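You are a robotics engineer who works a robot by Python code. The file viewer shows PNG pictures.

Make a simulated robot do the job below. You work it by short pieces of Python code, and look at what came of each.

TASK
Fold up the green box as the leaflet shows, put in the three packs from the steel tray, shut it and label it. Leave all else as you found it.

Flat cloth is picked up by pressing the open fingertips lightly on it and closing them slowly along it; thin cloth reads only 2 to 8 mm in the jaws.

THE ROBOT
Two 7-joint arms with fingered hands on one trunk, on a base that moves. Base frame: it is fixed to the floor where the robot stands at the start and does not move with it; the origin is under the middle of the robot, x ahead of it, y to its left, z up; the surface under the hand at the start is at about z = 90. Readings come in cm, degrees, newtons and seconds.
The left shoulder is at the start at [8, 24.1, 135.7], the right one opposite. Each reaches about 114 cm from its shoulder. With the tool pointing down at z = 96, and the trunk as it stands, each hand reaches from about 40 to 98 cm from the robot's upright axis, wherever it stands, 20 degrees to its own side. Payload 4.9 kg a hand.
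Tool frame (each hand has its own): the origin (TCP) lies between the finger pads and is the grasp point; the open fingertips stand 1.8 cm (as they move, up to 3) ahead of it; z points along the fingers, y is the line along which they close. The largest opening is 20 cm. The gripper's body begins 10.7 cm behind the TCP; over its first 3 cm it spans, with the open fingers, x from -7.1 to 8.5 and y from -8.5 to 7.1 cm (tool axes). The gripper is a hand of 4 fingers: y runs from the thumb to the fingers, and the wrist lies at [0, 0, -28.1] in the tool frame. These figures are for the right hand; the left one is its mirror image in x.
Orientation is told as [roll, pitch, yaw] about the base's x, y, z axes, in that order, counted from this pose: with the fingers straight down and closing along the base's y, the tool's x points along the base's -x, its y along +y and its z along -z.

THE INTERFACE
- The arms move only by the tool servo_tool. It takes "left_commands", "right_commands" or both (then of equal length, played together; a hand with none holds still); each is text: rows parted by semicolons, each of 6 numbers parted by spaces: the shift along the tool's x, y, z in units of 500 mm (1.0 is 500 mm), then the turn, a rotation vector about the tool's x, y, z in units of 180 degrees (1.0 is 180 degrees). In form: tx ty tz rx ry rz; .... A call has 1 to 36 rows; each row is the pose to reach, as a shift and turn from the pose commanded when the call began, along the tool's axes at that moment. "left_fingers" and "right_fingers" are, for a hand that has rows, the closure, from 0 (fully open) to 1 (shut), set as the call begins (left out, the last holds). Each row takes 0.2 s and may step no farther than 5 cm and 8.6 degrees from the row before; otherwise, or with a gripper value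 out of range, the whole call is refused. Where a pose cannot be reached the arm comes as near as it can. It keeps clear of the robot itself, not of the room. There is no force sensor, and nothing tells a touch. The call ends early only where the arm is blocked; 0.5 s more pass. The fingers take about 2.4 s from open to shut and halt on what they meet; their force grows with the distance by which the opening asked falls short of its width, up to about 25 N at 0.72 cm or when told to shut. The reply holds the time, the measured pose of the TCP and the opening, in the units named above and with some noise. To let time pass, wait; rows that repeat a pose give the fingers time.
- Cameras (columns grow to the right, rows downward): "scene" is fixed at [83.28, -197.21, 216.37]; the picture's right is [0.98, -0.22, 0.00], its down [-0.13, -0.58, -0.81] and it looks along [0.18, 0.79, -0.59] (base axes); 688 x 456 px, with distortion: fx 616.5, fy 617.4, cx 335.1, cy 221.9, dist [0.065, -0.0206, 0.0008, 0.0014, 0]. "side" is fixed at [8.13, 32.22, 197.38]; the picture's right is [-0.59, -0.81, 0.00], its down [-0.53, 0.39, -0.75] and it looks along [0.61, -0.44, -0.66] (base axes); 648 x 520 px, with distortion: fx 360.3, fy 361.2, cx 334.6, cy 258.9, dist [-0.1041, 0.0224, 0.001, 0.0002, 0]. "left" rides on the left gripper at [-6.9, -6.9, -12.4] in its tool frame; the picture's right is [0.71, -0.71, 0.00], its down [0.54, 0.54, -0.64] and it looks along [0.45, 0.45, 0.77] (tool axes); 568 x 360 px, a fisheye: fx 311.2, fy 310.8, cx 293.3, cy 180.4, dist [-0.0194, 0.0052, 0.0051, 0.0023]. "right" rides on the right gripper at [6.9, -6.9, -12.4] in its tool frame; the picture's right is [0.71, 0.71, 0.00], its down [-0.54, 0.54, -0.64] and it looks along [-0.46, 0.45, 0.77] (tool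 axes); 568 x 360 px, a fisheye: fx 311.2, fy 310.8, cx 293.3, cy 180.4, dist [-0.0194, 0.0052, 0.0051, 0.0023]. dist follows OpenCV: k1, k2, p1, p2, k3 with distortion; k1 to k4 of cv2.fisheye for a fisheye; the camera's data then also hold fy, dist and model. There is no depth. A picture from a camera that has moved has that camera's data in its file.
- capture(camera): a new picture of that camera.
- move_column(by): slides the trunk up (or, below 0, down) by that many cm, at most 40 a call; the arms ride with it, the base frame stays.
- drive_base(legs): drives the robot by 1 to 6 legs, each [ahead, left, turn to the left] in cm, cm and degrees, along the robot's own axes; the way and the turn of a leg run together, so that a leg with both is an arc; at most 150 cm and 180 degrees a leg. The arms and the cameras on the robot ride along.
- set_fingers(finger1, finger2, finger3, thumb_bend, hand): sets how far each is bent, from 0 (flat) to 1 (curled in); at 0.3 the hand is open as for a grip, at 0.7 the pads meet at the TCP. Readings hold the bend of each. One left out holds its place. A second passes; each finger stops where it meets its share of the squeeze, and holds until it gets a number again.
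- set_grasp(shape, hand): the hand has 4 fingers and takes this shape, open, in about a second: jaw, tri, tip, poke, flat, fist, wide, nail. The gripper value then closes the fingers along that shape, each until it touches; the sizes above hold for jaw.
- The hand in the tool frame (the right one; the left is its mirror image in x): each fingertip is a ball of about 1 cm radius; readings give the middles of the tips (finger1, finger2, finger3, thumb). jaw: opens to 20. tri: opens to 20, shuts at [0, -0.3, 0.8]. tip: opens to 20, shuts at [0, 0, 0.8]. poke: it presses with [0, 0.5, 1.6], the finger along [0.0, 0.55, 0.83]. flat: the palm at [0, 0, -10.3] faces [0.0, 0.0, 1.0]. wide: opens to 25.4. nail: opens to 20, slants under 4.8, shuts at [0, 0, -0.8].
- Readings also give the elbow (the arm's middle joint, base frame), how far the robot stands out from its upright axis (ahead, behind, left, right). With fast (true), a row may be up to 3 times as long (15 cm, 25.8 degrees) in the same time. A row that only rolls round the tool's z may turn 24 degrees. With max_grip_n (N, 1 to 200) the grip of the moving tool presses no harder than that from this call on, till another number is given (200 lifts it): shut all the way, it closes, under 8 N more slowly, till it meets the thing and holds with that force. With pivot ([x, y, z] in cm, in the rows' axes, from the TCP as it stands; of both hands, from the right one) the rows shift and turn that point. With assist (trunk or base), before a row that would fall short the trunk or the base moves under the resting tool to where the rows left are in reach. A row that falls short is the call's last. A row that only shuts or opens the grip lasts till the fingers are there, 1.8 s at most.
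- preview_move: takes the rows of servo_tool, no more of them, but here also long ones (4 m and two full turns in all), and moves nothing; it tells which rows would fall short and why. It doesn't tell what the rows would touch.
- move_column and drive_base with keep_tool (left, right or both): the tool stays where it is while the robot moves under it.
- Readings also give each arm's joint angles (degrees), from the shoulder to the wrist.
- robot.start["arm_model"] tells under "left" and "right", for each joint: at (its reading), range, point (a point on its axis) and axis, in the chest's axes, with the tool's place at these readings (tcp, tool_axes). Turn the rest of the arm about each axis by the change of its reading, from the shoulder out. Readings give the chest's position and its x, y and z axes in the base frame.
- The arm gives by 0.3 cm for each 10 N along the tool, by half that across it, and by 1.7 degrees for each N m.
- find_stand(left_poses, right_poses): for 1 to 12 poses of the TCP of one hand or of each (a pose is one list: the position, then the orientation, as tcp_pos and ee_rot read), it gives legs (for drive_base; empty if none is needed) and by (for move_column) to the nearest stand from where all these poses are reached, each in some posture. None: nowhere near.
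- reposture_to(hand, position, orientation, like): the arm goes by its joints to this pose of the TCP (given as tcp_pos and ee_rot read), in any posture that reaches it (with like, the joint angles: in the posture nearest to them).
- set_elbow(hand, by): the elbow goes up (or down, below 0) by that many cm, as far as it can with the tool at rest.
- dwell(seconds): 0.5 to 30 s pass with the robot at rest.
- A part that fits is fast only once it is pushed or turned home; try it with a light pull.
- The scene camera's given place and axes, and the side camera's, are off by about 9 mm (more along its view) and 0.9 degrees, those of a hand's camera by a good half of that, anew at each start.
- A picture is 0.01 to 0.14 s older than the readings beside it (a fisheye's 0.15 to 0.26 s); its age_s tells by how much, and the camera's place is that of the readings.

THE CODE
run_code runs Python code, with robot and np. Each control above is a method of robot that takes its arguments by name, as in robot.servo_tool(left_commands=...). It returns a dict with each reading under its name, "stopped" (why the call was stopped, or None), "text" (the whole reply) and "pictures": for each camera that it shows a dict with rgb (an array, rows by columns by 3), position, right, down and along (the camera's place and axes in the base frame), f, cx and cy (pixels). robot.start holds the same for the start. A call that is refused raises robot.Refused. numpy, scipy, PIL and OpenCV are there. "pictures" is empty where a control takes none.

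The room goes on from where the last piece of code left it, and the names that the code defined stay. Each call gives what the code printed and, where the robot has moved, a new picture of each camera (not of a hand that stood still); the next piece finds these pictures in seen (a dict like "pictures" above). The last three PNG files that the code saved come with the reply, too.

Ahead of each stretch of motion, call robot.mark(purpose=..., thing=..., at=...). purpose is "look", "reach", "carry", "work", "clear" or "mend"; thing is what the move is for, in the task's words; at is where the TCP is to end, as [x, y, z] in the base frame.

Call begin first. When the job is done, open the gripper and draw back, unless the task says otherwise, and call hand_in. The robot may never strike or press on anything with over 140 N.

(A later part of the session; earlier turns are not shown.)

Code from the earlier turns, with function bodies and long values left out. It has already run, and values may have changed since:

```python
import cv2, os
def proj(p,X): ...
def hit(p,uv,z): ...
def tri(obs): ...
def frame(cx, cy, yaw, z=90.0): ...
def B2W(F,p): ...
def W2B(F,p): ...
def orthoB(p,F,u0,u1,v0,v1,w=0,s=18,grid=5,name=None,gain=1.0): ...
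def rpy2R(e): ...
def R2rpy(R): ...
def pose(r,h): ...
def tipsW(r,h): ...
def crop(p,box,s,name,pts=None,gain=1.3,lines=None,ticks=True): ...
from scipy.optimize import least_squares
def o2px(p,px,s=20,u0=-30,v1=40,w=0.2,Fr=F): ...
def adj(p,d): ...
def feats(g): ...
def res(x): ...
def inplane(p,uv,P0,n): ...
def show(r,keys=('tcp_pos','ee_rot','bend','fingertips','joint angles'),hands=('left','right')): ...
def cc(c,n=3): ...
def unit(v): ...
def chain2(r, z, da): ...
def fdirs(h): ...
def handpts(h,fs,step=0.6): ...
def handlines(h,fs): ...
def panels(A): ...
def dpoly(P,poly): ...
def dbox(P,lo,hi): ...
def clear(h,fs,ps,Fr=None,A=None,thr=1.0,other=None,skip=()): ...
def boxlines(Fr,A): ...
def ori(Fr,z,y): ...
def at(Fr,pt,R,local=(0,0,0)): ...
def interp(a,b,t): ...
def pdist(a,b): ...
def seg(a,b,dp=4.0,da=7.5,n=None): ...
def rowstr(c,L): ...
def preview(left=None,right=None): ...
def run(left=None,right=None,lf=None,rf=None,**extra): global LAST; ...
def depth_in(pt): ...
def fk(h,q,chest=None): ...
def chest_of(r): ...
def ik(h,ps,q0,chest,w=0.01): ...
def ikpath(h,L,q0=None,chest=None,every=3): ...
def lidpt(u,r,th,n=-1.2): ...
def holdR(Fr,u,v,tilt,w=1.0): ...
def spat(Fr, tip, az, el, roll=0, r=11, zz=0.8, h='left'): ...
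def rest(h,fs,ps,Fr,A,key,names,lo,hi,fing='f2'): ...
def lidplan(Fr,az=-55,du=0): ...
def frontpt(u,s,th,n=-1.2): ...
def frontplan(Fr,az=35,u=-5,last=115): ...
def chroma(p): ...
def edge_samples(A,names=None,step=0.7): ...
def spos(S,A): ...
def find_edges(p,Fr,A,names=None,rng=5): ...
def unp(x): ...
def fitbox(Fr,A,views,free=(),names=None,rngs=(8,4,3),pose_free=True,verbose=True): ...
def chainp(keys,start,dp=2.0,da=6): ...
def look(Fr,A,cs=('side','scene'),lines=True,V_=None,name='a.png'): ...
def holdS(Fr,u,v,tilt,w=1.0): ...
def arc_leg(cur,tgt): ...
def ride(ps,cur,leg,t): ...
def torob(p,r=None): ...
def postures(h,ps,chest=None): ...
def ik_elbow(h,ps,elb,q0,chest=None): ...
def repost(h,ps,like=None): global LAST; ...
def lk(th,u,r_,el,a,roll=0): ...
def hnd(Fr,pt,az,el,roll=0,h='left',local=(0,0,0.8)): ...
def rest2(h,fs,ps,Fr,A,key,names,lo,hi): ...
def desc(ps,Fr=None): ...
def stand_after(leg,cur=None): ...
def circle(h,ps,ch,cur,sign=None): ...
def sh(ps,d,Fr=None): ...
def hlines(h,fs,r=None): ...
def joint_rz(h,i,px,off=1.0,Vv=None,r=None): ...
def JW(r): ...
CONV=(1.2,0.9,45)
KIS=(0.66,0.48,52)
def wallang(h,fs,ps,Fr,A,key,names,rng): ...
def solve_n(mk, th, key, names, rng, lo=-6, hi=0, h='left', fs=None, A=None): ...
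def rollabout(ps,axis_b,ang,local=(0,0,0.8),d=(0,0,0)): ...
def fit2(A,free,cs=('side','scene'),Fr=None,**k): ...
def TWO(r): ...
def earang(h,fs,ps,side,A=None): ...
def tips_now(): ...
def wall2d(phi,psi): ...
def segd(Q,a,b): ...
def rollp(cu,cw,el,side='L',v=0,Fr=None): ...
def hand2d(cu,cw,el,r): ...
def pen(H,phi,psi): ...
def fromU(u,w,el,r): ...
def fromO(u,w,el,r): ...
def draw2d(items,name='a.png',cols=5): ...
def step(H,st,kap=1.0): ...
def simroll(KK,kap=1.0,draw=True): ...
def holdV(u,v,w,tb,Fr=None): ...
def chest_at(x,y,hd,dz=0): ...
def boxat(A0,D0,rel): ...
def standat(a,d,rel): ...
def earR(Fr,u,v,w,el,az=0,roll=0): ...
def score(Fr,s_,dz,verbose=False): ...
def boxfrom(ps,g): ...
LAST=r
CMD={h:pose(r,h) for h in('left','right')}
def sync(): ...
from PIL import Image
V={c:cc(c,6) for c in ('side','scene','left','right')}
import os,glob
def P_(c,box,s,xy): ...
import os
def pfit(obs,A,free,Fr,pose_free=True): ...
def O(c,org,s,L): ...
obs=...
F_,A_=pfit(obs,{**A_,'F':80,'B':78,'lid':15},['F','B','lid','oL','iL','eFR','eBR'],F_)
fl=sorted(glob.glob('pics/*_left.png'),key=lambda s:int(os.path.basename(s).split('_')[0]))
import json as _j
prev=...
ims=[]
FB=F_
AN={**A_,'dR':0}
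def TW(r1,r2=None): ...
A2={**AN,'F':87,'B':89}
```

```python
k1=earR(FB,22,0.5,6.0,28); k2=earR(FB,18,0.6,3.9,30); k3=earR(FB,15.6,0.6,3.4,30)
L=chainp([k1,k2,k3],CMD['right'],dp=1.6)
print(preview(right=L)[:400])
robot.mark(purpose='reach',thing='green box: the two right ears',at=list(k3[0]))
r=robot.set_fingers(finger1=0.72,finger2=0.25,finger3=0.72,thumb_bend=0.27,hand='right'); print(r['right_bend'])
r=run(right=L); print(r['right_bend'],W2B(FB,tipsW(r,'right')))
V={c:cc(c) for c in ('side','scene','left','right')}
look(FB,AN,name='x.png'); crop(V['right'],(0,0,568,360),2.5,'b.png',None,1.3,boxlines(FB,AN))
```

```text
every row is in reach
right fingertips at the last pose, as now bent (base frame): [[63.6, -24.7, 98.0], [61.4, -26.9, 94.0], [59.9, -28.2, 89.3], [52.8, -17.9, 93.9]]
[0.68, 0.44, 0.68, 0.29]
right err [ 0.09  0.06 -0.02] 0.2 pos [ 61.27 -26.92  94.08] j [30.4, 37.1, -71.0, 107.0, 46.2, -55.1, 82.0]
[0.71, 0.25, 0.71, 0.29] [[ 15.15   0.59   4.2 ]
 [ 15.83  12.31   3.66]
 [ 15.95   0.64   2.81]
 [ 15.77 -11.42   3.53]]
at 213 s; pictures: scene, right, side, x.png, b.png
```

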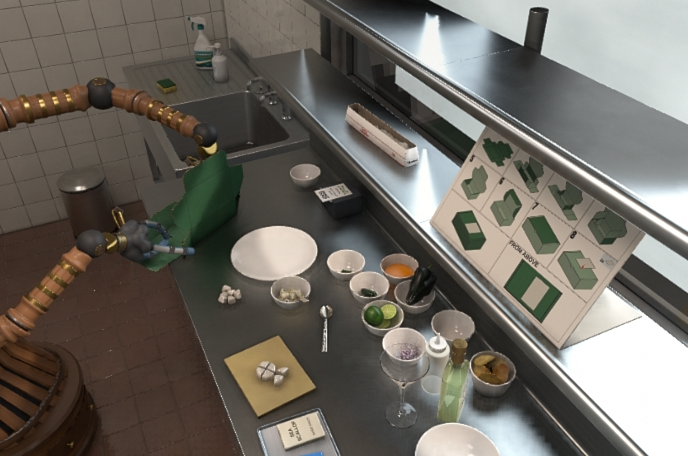

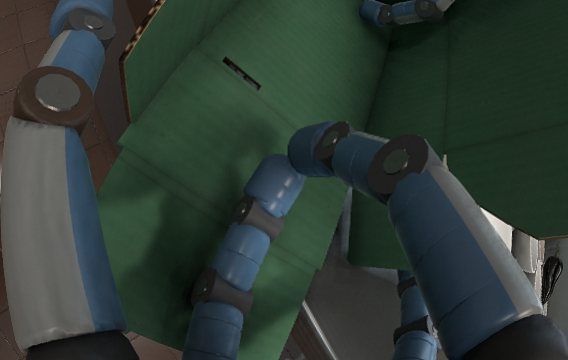

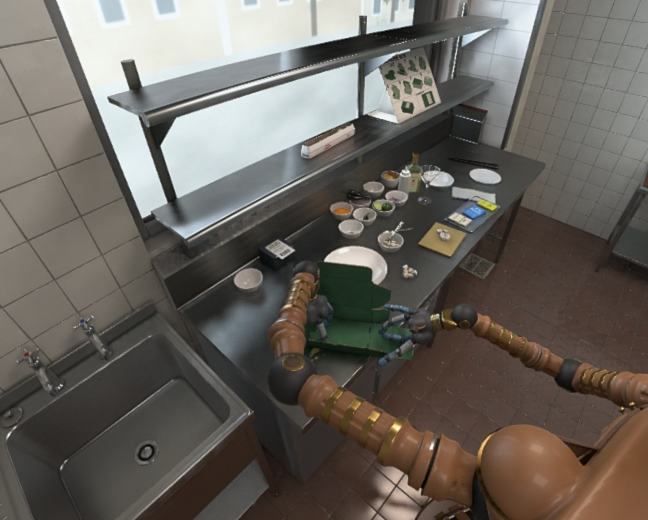

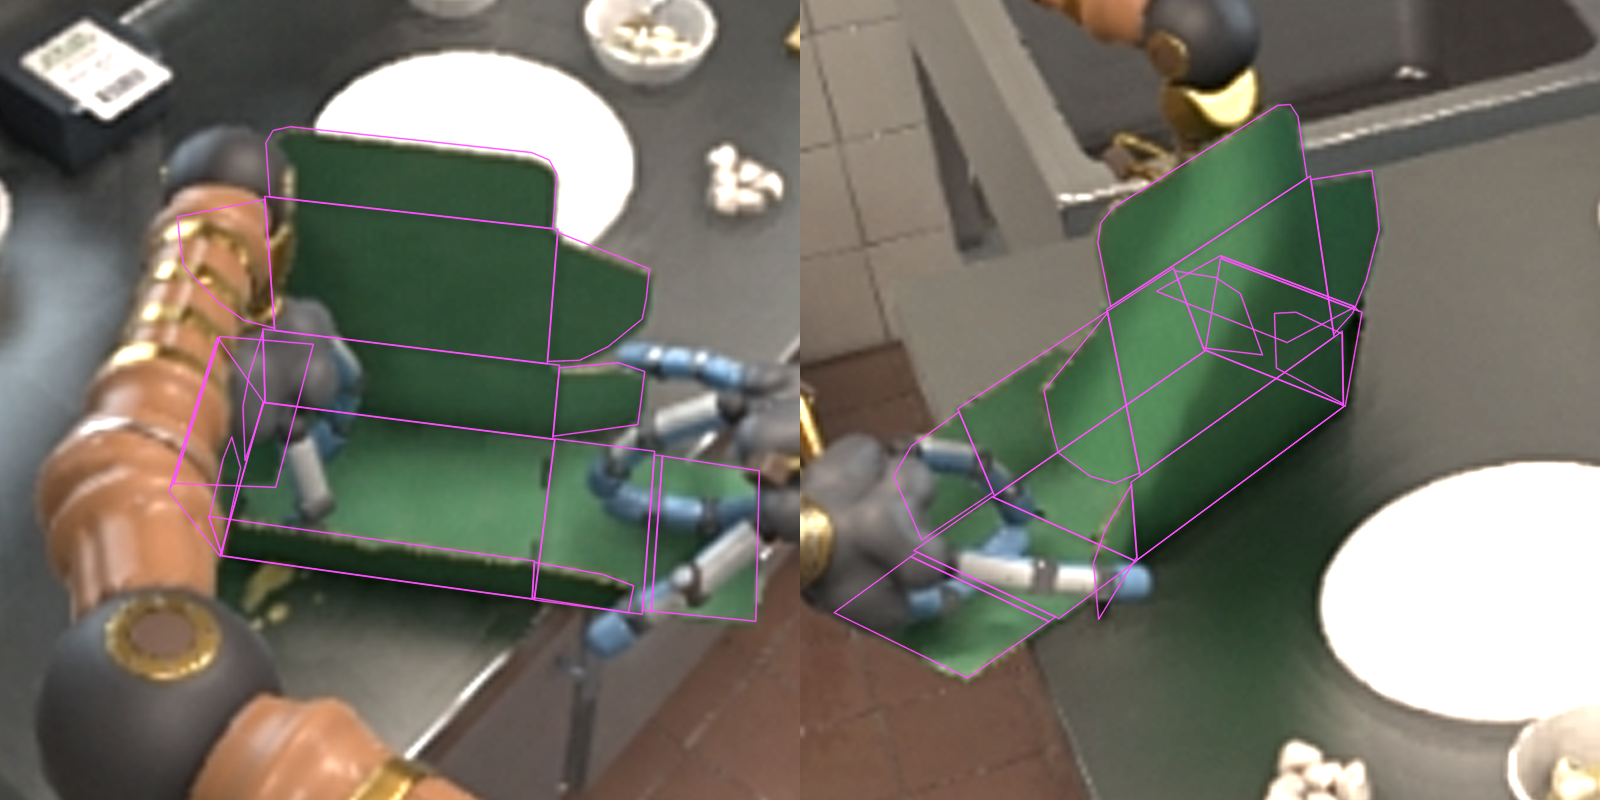

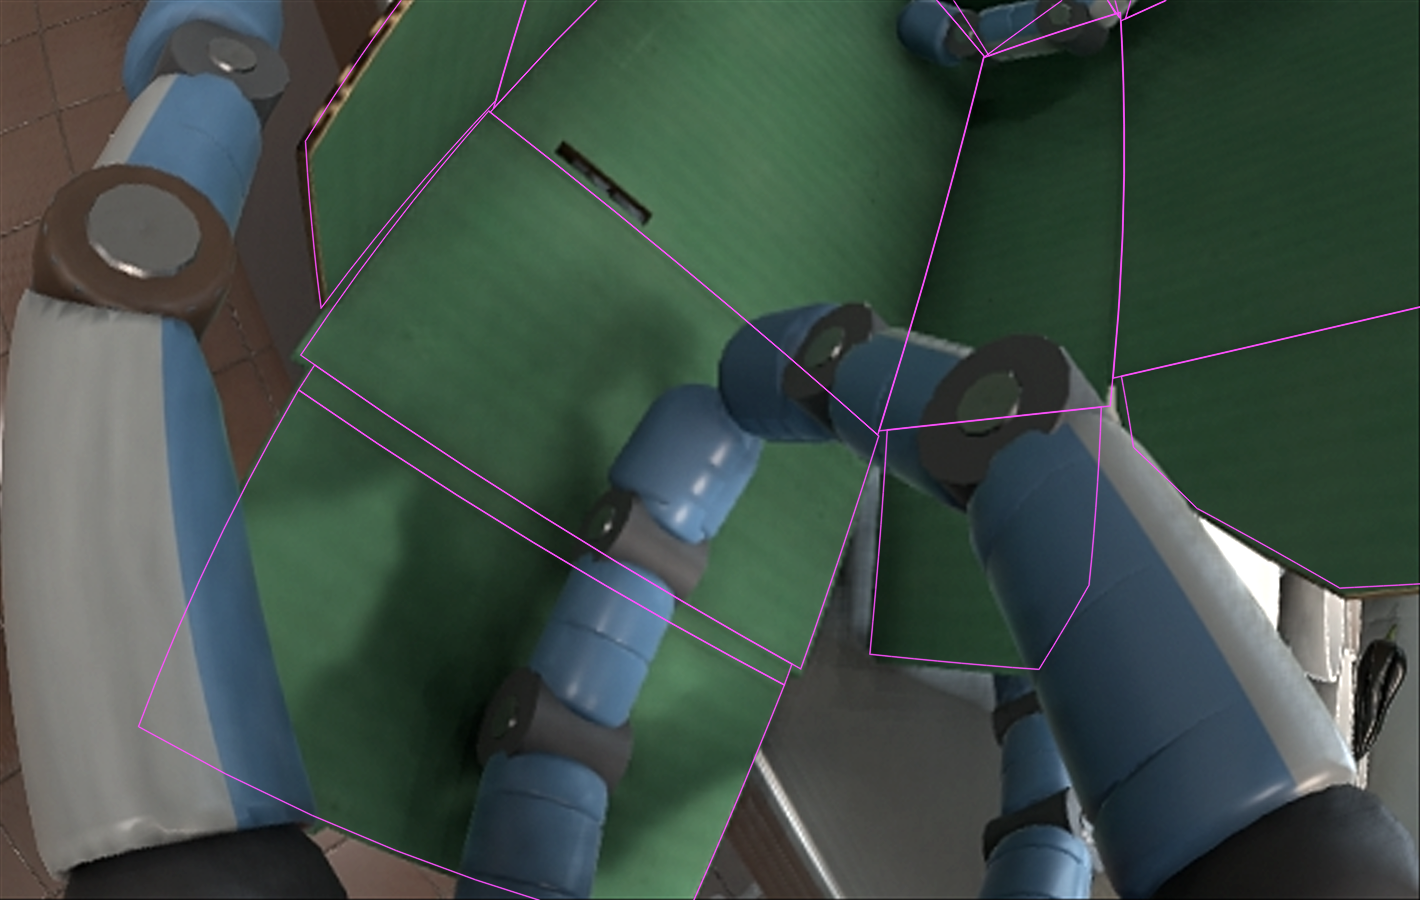

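```python
k4=earR(FB,15.0,0.0,3.4,30)
robot.mark(purpose='work',thing='green box: fold the right ears in',at=list(earR(FB,7.5,0,3.6,33)[0]))
r=robot.set_fingers(finger2=0.635,thumb_bend=0.635,hand='right'); print(r['right_bend'])
r=run(right=seg(CMD['right'],k4,n=4)); print(r['right_bend'],W2B(FB,tipsW(r,'right')))
V={c:cc(c) for c in ('side','scene','left','right')}
look(FB,AN,name='x.png',lines=False); crop(V['right'],(0,0,568,360),2.5,'b.png',None,1.3,boxlines(FB,AN))
```

```text
[0.71, 0.44, 0.71, 0.61]
right err [ 0.21 -0.12  0.06] 0.3 pos [ 61.41 -26.25  94.16] j [29.4, 37.0, -70.7, 106.8, 45.3, -55.0, 82.7]
[0.71, 0.44, 0.71, 0.61] [[14.59  0.21  4.28]
 [14.45  7.45  3.23]
 [15.39  0.25  2.89]
 [14.88 -3.01  3.48]]
at 215 s; pictures: scene, right, side, x.png, b.png
```

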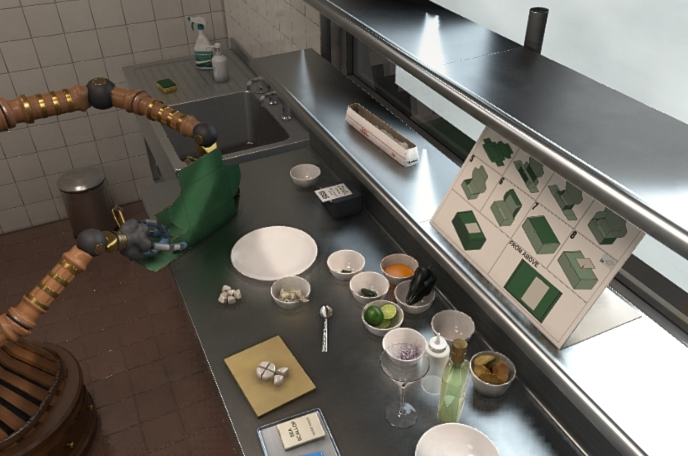

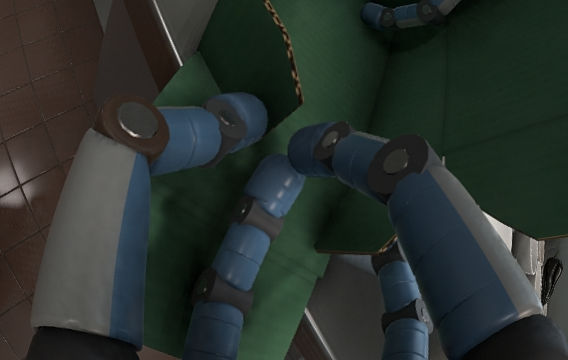

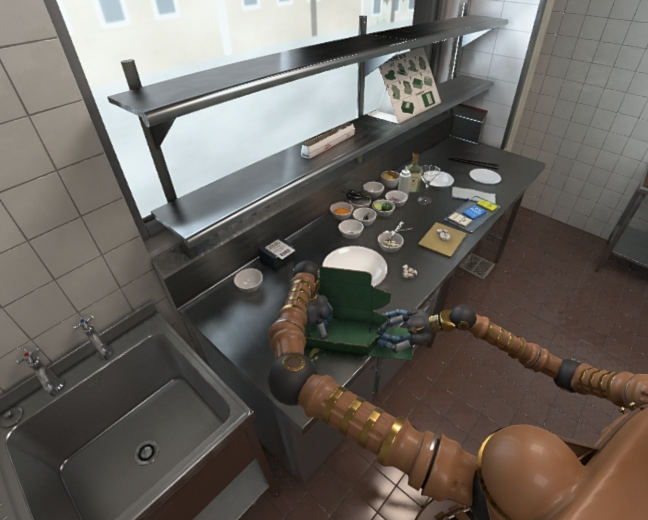

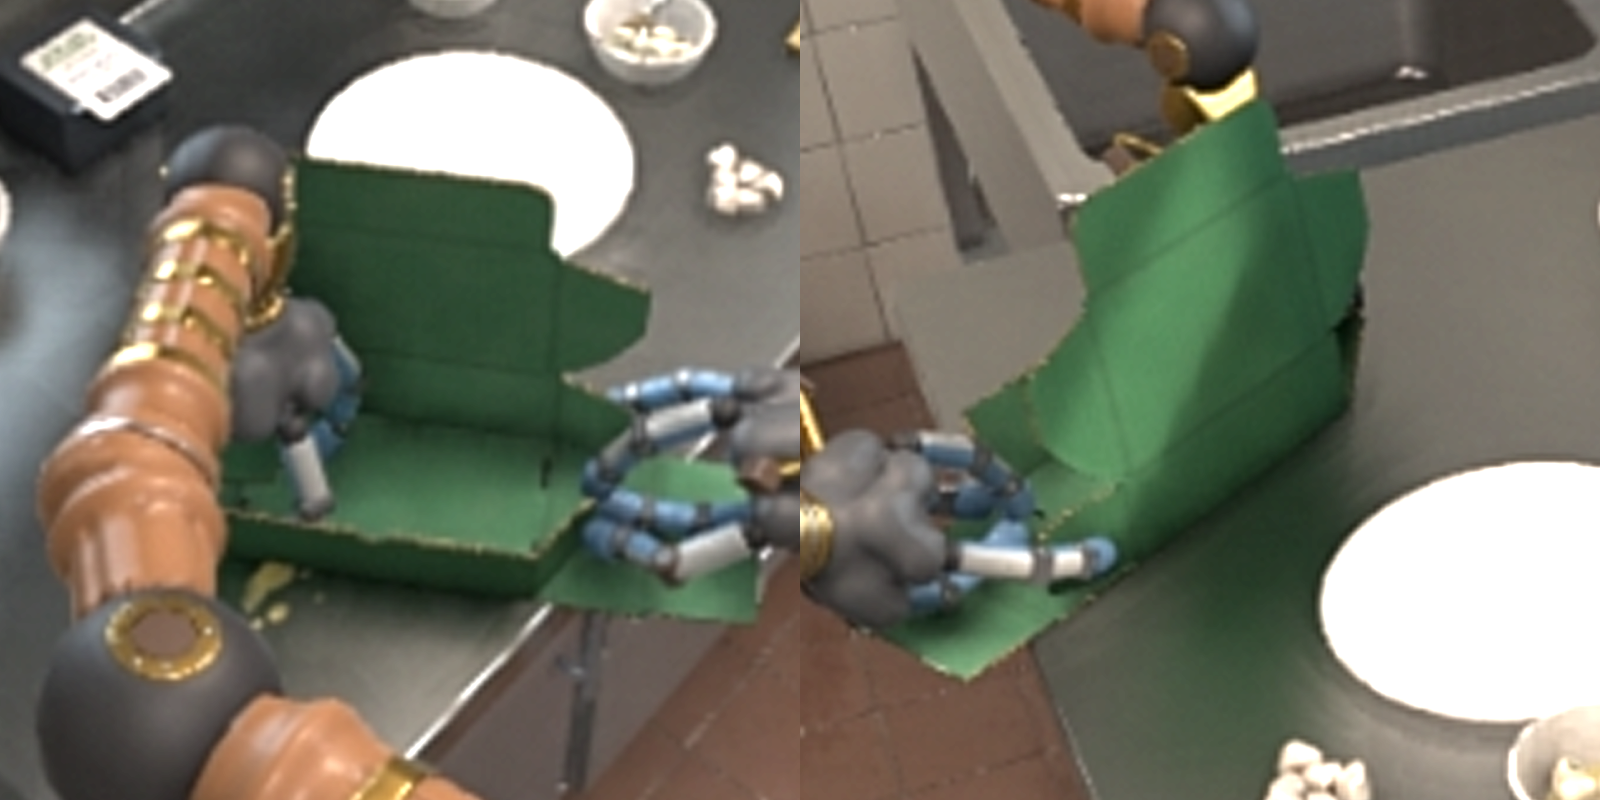

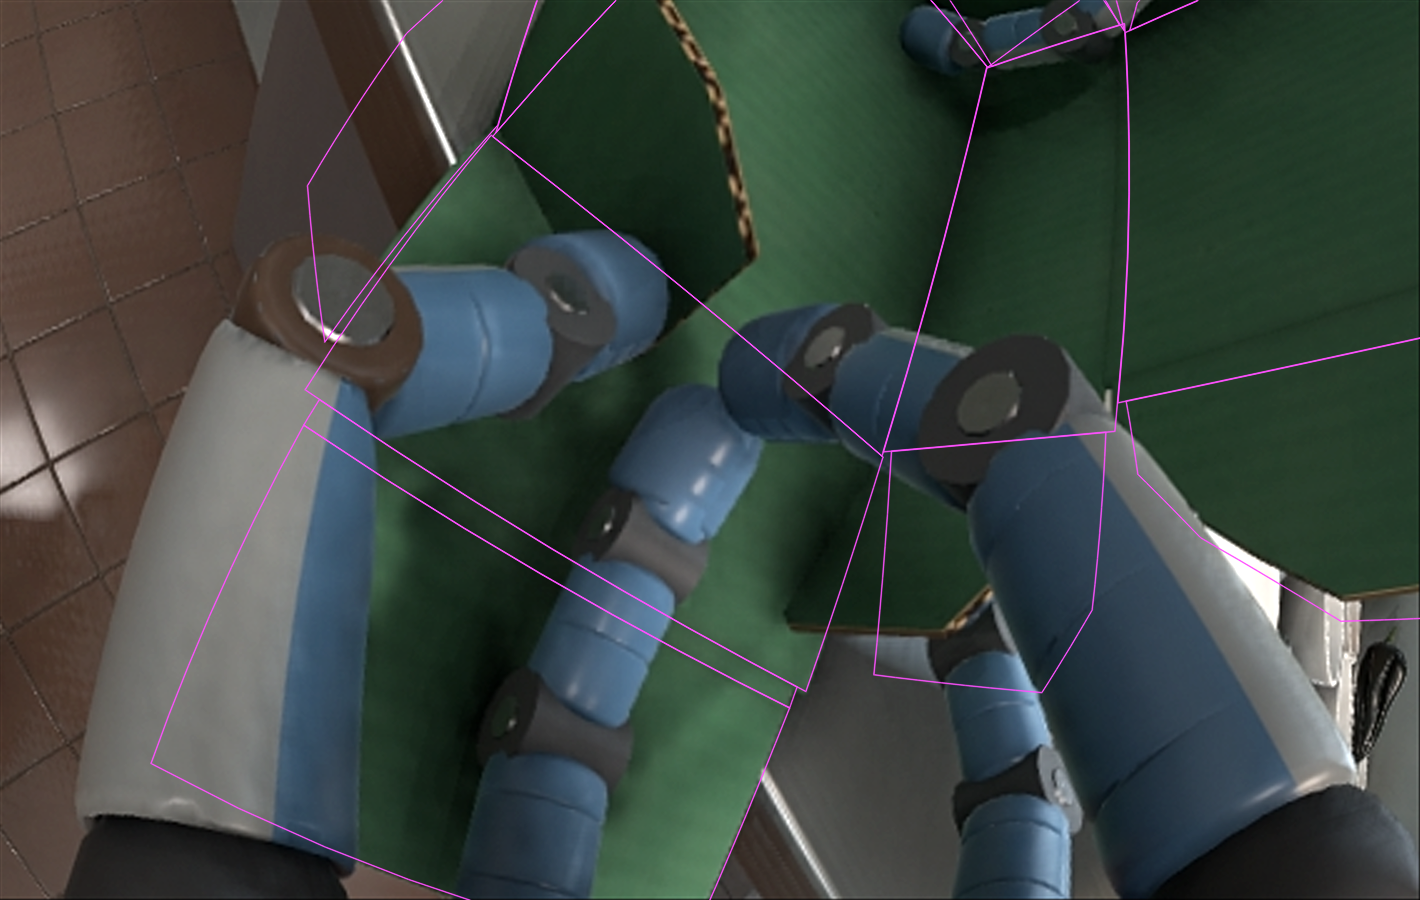

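```python
import linecache
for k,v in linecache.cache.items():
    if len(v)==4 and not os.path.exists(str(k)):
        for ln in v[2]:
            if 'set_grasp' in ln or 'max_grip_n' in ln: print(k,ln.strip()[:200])
print(robot.start.get('right_shape'))
```

```text
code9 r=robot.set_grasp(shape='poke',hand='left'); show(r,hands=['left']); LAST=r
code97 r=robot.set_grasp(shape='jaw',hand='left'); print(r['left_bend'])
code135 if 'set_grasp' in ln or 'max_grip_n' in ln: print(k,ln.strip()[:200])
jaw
at 215 s; pictures: none, as the robot has not moved
```

```python
A2={**AN,'F':83,'B':90,'lid':7}
for u,w,el,r_ in[(15,3.8,32,1.5),(13,3.8,32,1.5),(11,3.8,33,1.5),(9,3.8,33,1.5),(7,3.8,33,1.5),(6,3.8,33,1.5),(5,3.8,33,1.5),(4,3.8,33,1.5),(3,3.8,33,1.5)]:
    k=earR(FB,u,-0.3,w,el); print(u,r_,[e[:3:2] for e in earang('right',[JW(r_)]*4,k,'R',A2)],clear('right',[JW(r_)]*4,k,FB,A2,thr=1,skip=('eFR','eBR'),other=('left',[JW(5)]*4,CMD['left'])))
```

```text
15 1.5 [(65, 'f3d'), (65, 'f1d')] {'oR': (0.88, 'f2m'), 'sR': (0.88, 'f2m'), 'iR': (0.88, 'f2p')}
13 1.5 [(88, 'f0d'), (88, 'f0d')] {'oR': (0.88, 'f2m'), 'sR': (0.92, 'f2m'), 'iR': (0.88, 'f2p')}
11 1.5 [(104, 'f0d'), (104, 'f0d')] {'oR': (0.94, 'f2m')}
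9 1.5 [(121, 'f3d'), (120, 'f1d')] {'oR': (0.94, 'f2m')}
7 1.5 [(135, 'f3m'), (135, 'f1m')] {'base': (0.94, 'f2m'), 'B': (0.87, 'f1p'), 'dR': (0.29, 'body'), 'oR': (0.96, 'f2m')}
6 1.5 [(143, 'f3m'), (143, 'f1m')] {'base': (0.94, 'f2m'), 'B': (0.79, 'f1p'), 'lid': (0.92, 'f1p'), 'dR': (0.03, 'body'), 'oR': (1.0, 'f2m')}
5 1.5 [(152, 'f3p'), (157, 'f1p')] {'base': (0.94, 'f2m'), 'B': (0.77, 'f1p'), 'lid': (0.78, 'f1p'), 'dR': (-0.07, 'body')}
4 1.5 [(161, 'f3p'), (165, 'f1p')] {'base': (0.94, 'f2m'), 'B': (0.77, 'f1p'), 'lid': (0.67, 'f1p'), 'dR': (-0.18, 'body')}
3 1.5 [(166, 'f3p'), (169, 'f1p')] {'base': (0.94, 'f2m'), 'B': (0.77, 'f1p'), 'lid': (0.56, 'f1p'), 'dR': (-0.21, 'body')}
at 215 s; pictures: none, as the robot has not moved
```

```python
ka=earR(FB,15.1,-0.1,3.9,31); kb=earR(FB,6.2,-0.4,3.7,31)
print(preview(right=[ka]+seg(ka,kb,1.0))[:120])
r=run(right=seg(CMD['right'],ka,n=6),rf=0.95); print(r['right_bend'],r['right_shape'],W2B(FB,tipsW(r,'right')))
if min(r['right_bend'])>0.62:
    r=run(right=seg(ka,kb,1.0)); print(r['right_bend'],W2B(FB,tipsW(r,'right')))
V={c:cc(c) for c in ('side','scene','left','right')}
look(FB,AN,name='x.png',lines=False); crop(V['right'],(0,0,568,360),2.5,'b.png',None,1.5)
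```

```text
every row is in reach
right fingertips at the last pose, as now bent (base frame): [[68.1, -19.0, 94.8], [73.1, -24.2, 9
right err [ 0.14  0.05 -0.06] 0.5 pos [ 61.21 -26.08  94.55] j [28.8, 37.7, -70.3, 107.2, 45.4, -56.3, 83.7]
[0.69, 0.47, 0.69, 0.65] jaw [[14.39  0.11  4.48]
 [14.93  6.67  3.86]
 [15.04 -0.07  3.24]
 [15.49 -1.56  4.17]]
at 224 s; pictures: scene, right, side, x.png, b.png
```

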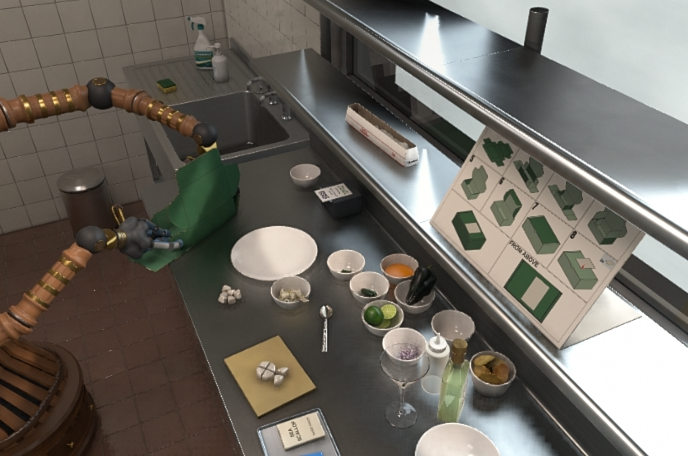

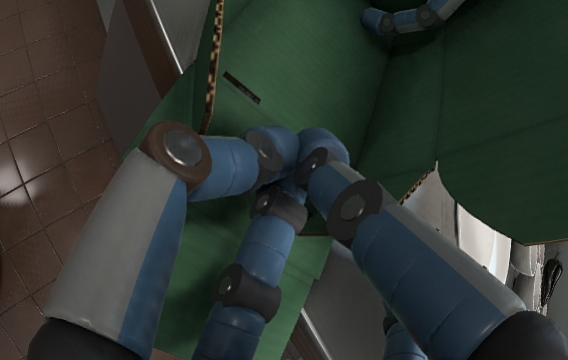

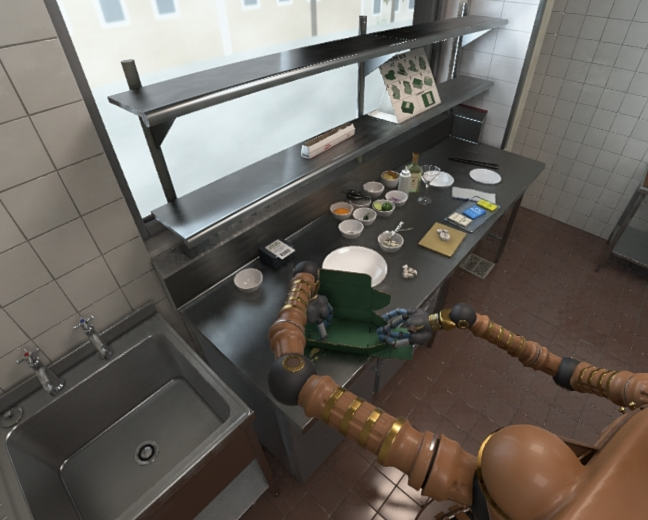

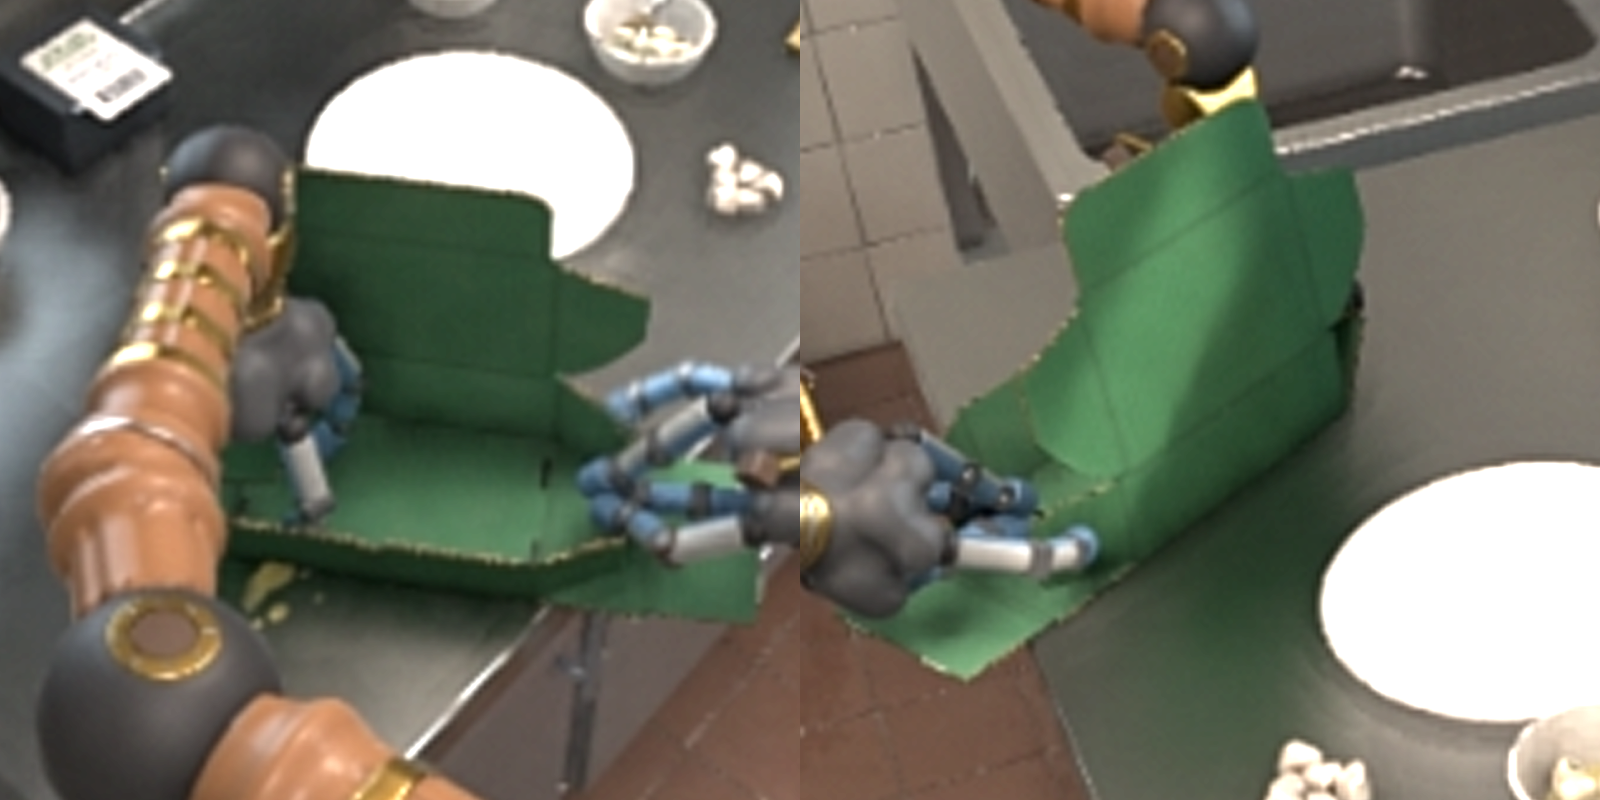

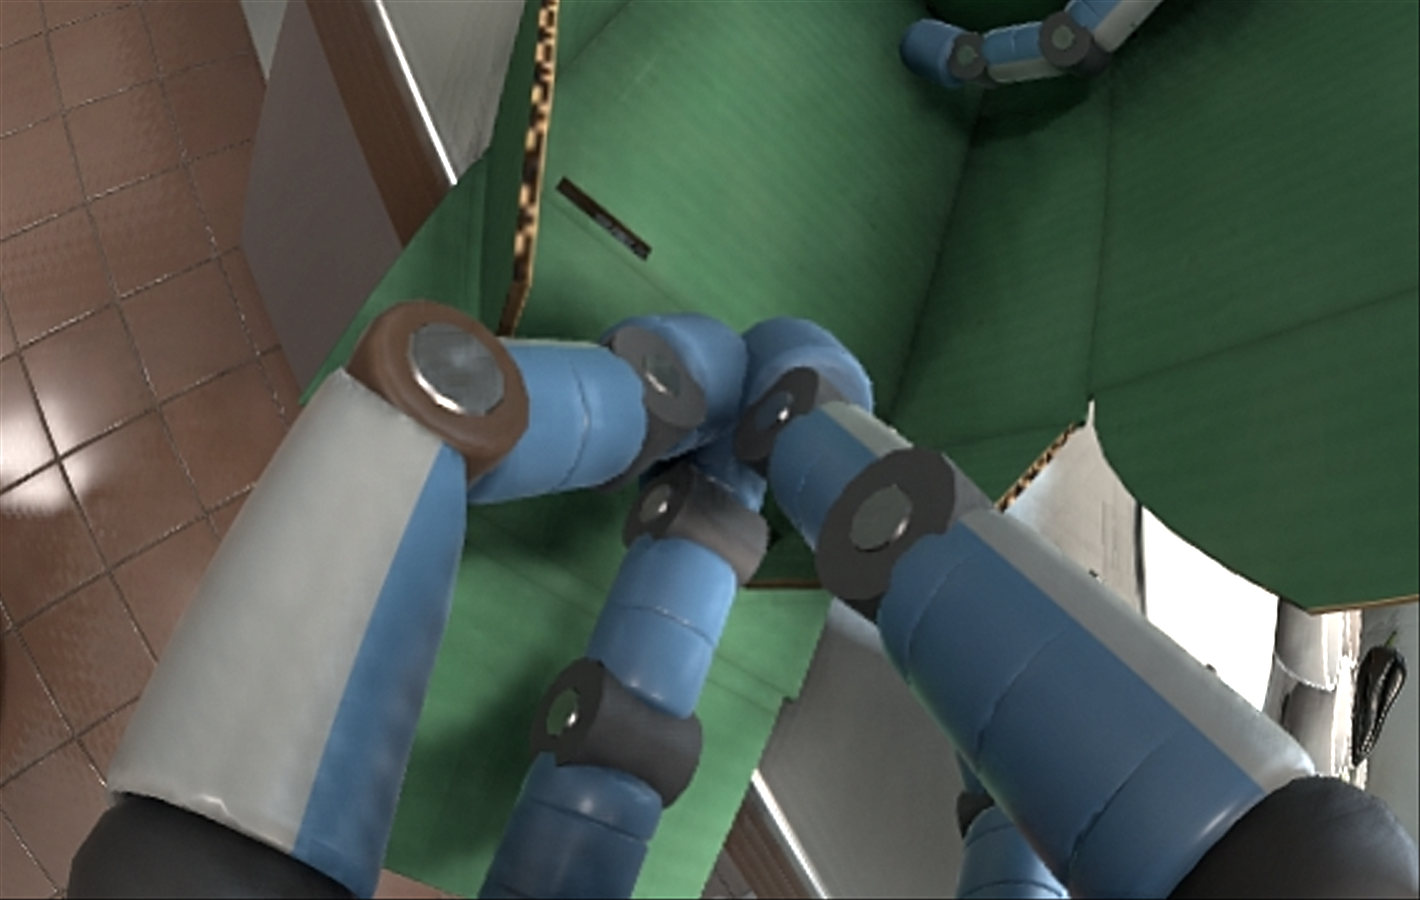

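```python
obs=O('right',(0,0),2.5,[((523,282),('eFR',3)),((745,586),('eBR',1)),((1092,415),('B',2)),((1308,610),('dR',3)),((563,183),(0,[10.62,-5.15,0.1])),((648,253),(0,[10.62,-2.3,0.1])),((487,155),('F',1))])
uv=proj(V['side'],B2W(FB,[0,4,6])).ravel(); obs+=O('side',uv-80,800.5/160,[((535,567),('F',2)),((556,374),('B',2)),((553,261),('tk',1)),((757,622),('iR',3)),((622,538),('eFR',2))])
uv=proj(V['scene'],B2W(FB,[0,4,6])).ravel(); obs+=O('scene',uv-85,800.5/170,[((968-800,678),('iR',2)),((1122-800,478),('B',2)),((1078-800,305),('tk',1)),((1283-800,172),('tk',0))])
F_,A_=pfit(obs,{**AN,'eFR':25,'eBR':25,'B':90},['F','B','lid','eFR','eBR'],FB)
THO=(13.9,-0.7,-22); CL3=lambda th:[CONV,CONV,CONV,th]
A3={**A_,'eBR':8}
for a in [(19.3,0,4,33,-3),(19.5,9,3.6,35,-10),(16.2,9.8,3.2,36,-10),(15.9,7,3.2,36,-8),(15.6,4.5,3.2,36,-4),(14.6,2.2,3.2,36,0)]:
    k=earR(FB,*a); print(a,clear('right',CL3(THO),k,FB,A3,thr=1.2), np.round(W2B(FB,k[0]+k[1]@[0,-13.9,-0.7]),1), earang('right',CL3(CONV),k,'R',A3)[1][:3:2])
```

```text
[ 72.3  -15.29 -46.04] {'F': np.float64(73.1), 'B': np.float64(88.1), 'lid': np.float64(9.6), 'eFR': np.float64(29.8), 'eBR': np.float64(28.7)}
[[0.28, -2.64], [0.04, -0.02], [0.08, 0.26], [0.04, -0.06], [0.04, -0.02], [0.07, -0.05], [0.18, -0.22], [0.1, 0.0], [0.29, -0.04], [-0.16, -0.28], [0.09, -0.02], [0.37, 0.03], [-0.2, 0.02], [-0.16, 0.0], [0.14, -0.6], [-0.49, -0.23]]
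(19.3, 0, 4, 33, -3) {} [ 21.3 -13.8   4.8] (-39, None)
(19.5, 9, 3.6, 35, -10) {} [23.1 -4.5  4.5] (-39, None)
(16.2, 9.8, 3.2, 36, -10) {'counter': (0.87, 'f2m')} [19.8 -3.7  4.1] (11, 'f3m')
(15.9, 7, 3.2, 36, -8) {'counter': (0.87, 'f2m'), 'eBR': (-0.87, 'f0d'), 'oR': (0.73, 'f2m'), 'sR': (0.74, 'f2m'), 'iR': (0.74, 'f2m')} [19.  -6.6  4.1] (33, 'f3d')
(15.6, 4.5, 3.2, 36, -4) {'counter': (0.87, 'f2m'), 'eBR': (-1.08, 'f1d'), 'oR': (0.64, 'f2m'), 'sR': (0.62, 'f2m'), 'iR': (0.65, 'f2m')} [17.8 -9.3  4.1] (52, 'f3d')
(14.6, 2.2, 3.2, 36, 0) {'counter': (0.87, 'f2m'), 'eBR': (-0.94, 'f1m'), 'oR': (0.62, 'f2m'), 'sR': (0.74, 'f2m'), 'iR': (0.85, 'f2m')} [ 15.8 -11.7   4.1] (73, 'f0d')
at 224 s; pictures: none, as the robot has not moved
```

```python
FB=frame(72.4,-15.29,-46.15,90.3); AN=A_
k0=earR(FB,19.4,0.3,4,33,-3)
robot.mark(purpose='mend',thing='green box: get behind the right back ear',at=list(earR(FB,16.2,9.8,3.2,36,-10)[0]))
r=run(right=seg(CMD['right'],k0,1.2)); print(r['right_bend'])
r=robot.set_fingers(finger1=0.7,finger2=0.69,finger3=0.7,thumb_bend=0.1,hand='right'); print(r['right_bend'],r['right_fingertips'])
ks=[earR(FB,*a) for a in [(20,4,3.8,34,-7),(19.7,8.8,3.6,35,-10),(18,10.0,3.3,36,-10),(16.2,9.8,3.2,36,-10)]]
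L=chainp(ks,CMD['right'],dp=2.2); print(preview(right=L)[:60])
r=run(right=L); print(r['right_bend'],W2B(FB,tipsW(r,'right')))
V={c:cc(c) for c in ('side','scene','right')}
look(FB,AN,name='x.png',lines=False); crop(V['right'],(0,0,568,360),2.5,'b.png',None,1.5)
```

```text
right err [0.1  0.09 0.13] 0.5 pos [ 58.26 -29.35  94.87] j [35.3, 38.0, -72.4, 110.7, 51.6, -60.4, 78.5]
[0.72, 0.54, 0.72, 0.68]
[0.7, 0.64, 0.7, 0.51] [[0.95, 0.03, 0.79], [0.05, 2.34, 1.04], [-0.99, -0.02, 0.8], [-0.01, -8.84, 1.5]]
every row is in reach
right fingertips at the last pose, as 
right err [ 0.06 -0.14  0.02] 0.2 pos [ 67.18 -34.24  93.99] j [27.4, 49.9, -66.7, 89.2, 71.6, -58.2, 60.6]
[0.7, 0.68, 0.7, 0.11] [[15.71  9.87  4.  ]
 [15.97 11.33  3.17]
 [16.83 10.02  2.42]
 [20.59 -4.26  4.47]]
at 230 s; pictures: scene, right, side, x.png, b.png
```

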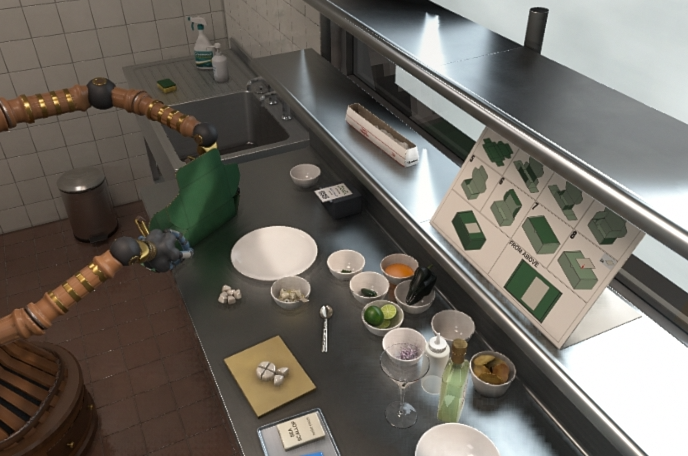

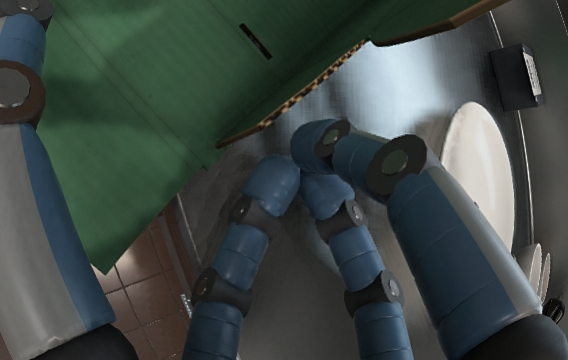

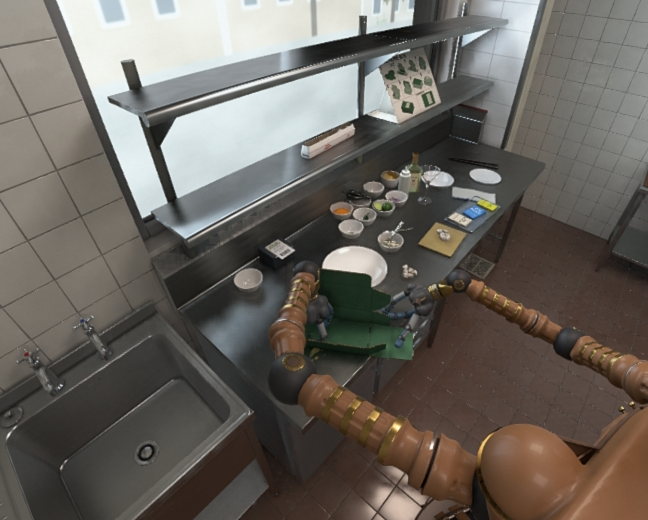

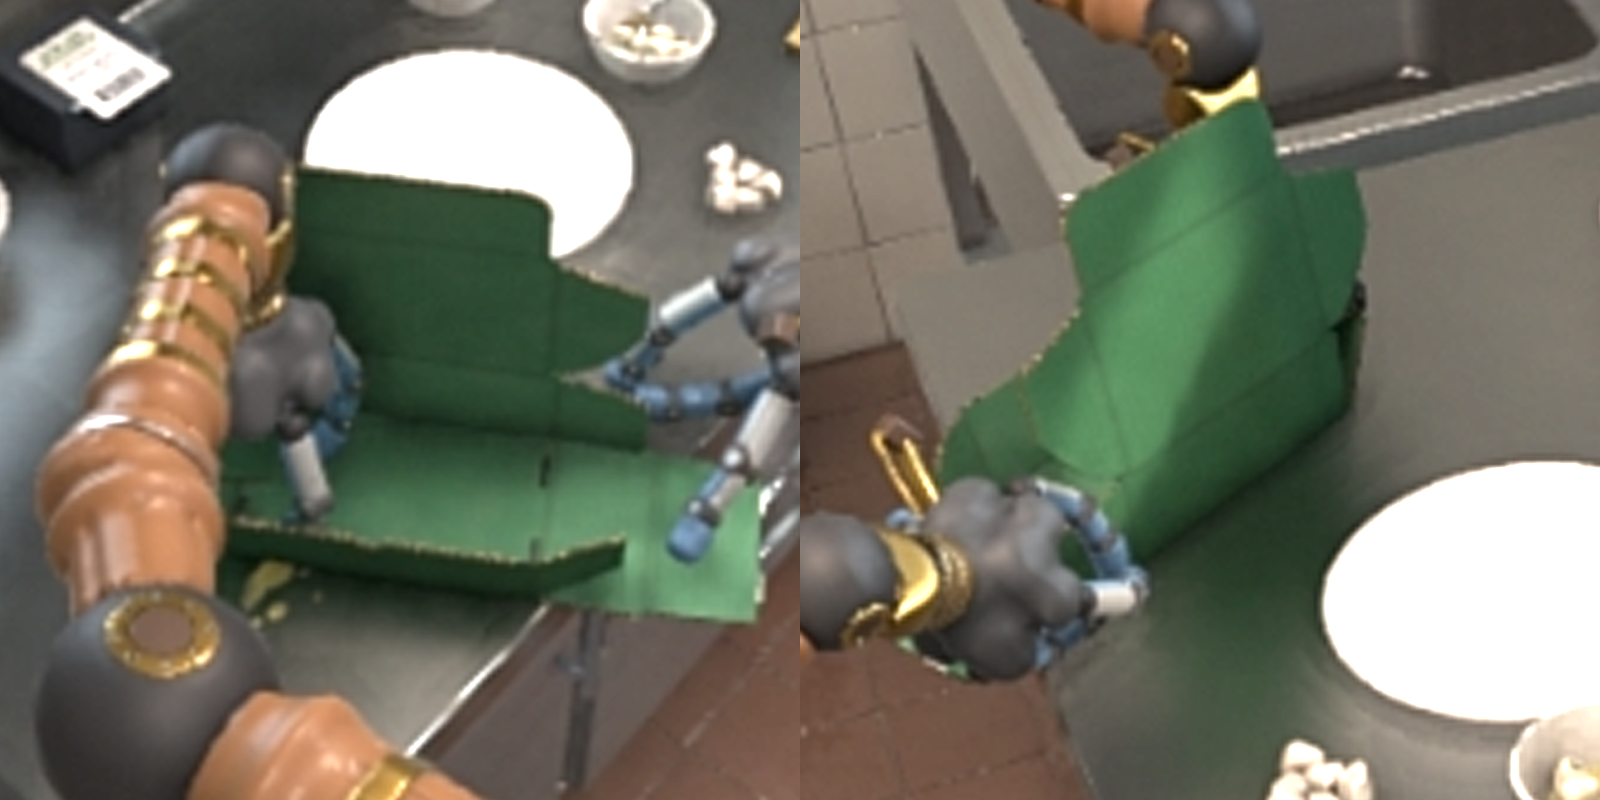

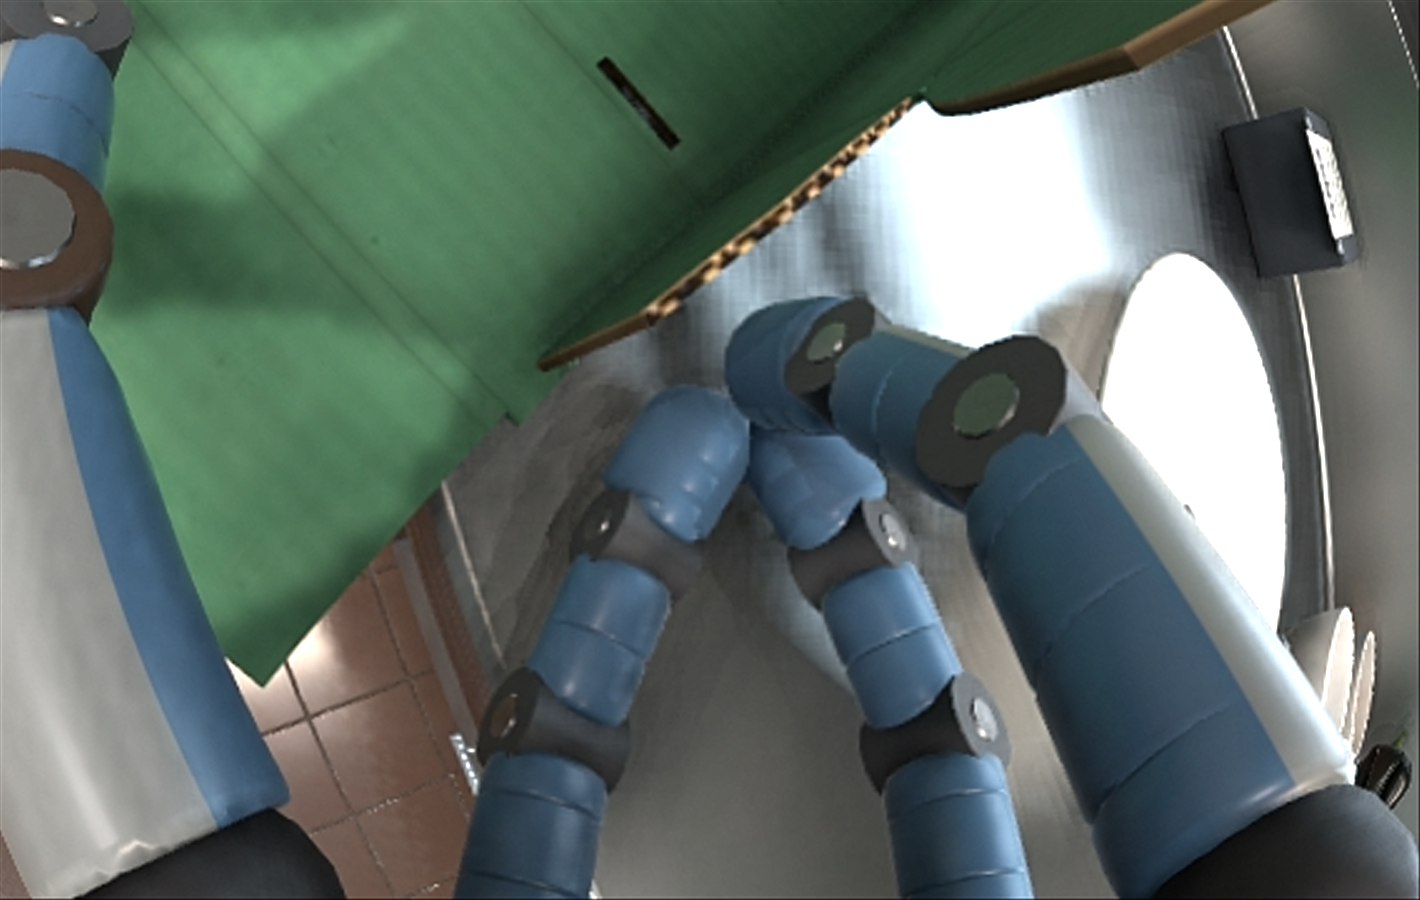

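```python
ks=[earR(FB,*a) for a in [(15.9,7,3.2,36,-8),(15.4,4.5,3.2,36,-4),(14.6,2.4,3.2,35,0),(13.9,1.4,3.2,35,0)]]
L=chainp(ks,CMD['right'],dp=1.0)
robot.mark(purpose='work',thing='green box: fold the right ears in',at=list(earR(FB,6.2,-0.3,3.6,32)[0]))
r=run(right=L); print(r['right_bend'],W2B(FB,tipsW(r,'right')))
r=robot.set_fingers(thumb_bend=0.55,hand='right'); LAST=r; print(r['right_bend'],W2B(FB,tipsW(r,'right')))
V={c:cc(c) for c in ('side','scene','right')}
look(FB,AN,name='x.png',lines=False); crop(V['right'],(0,0,568,360),2.5,'b.png',None,1.5)
```

```text
right err [-0.1   0.03  0.1 ] 0.4 pos [ 62.77 -26.35  94.06] j [25.9, 42.5, -70.0, 103.4, 47.2, -58.4, 85.7]
[0.7, 0.68, 0.7, 0.11] [[ 13.37   1.22   4.05]
 [ 13.99   2.67   3.19]
 [ 14.52   1.29   2.49]
 [ 15.75 -13.43   4.5 ]]
[0.7, 0.68, 0.7, 0.56] [[13.32  1.24  4.14]
 [13.91  2.66  3.15]
 [14.45  1.29  2.45]
 [13.31 -4.49  2.83]]
at 235 s; pictures: scene, right, side, x.png, b.png
```

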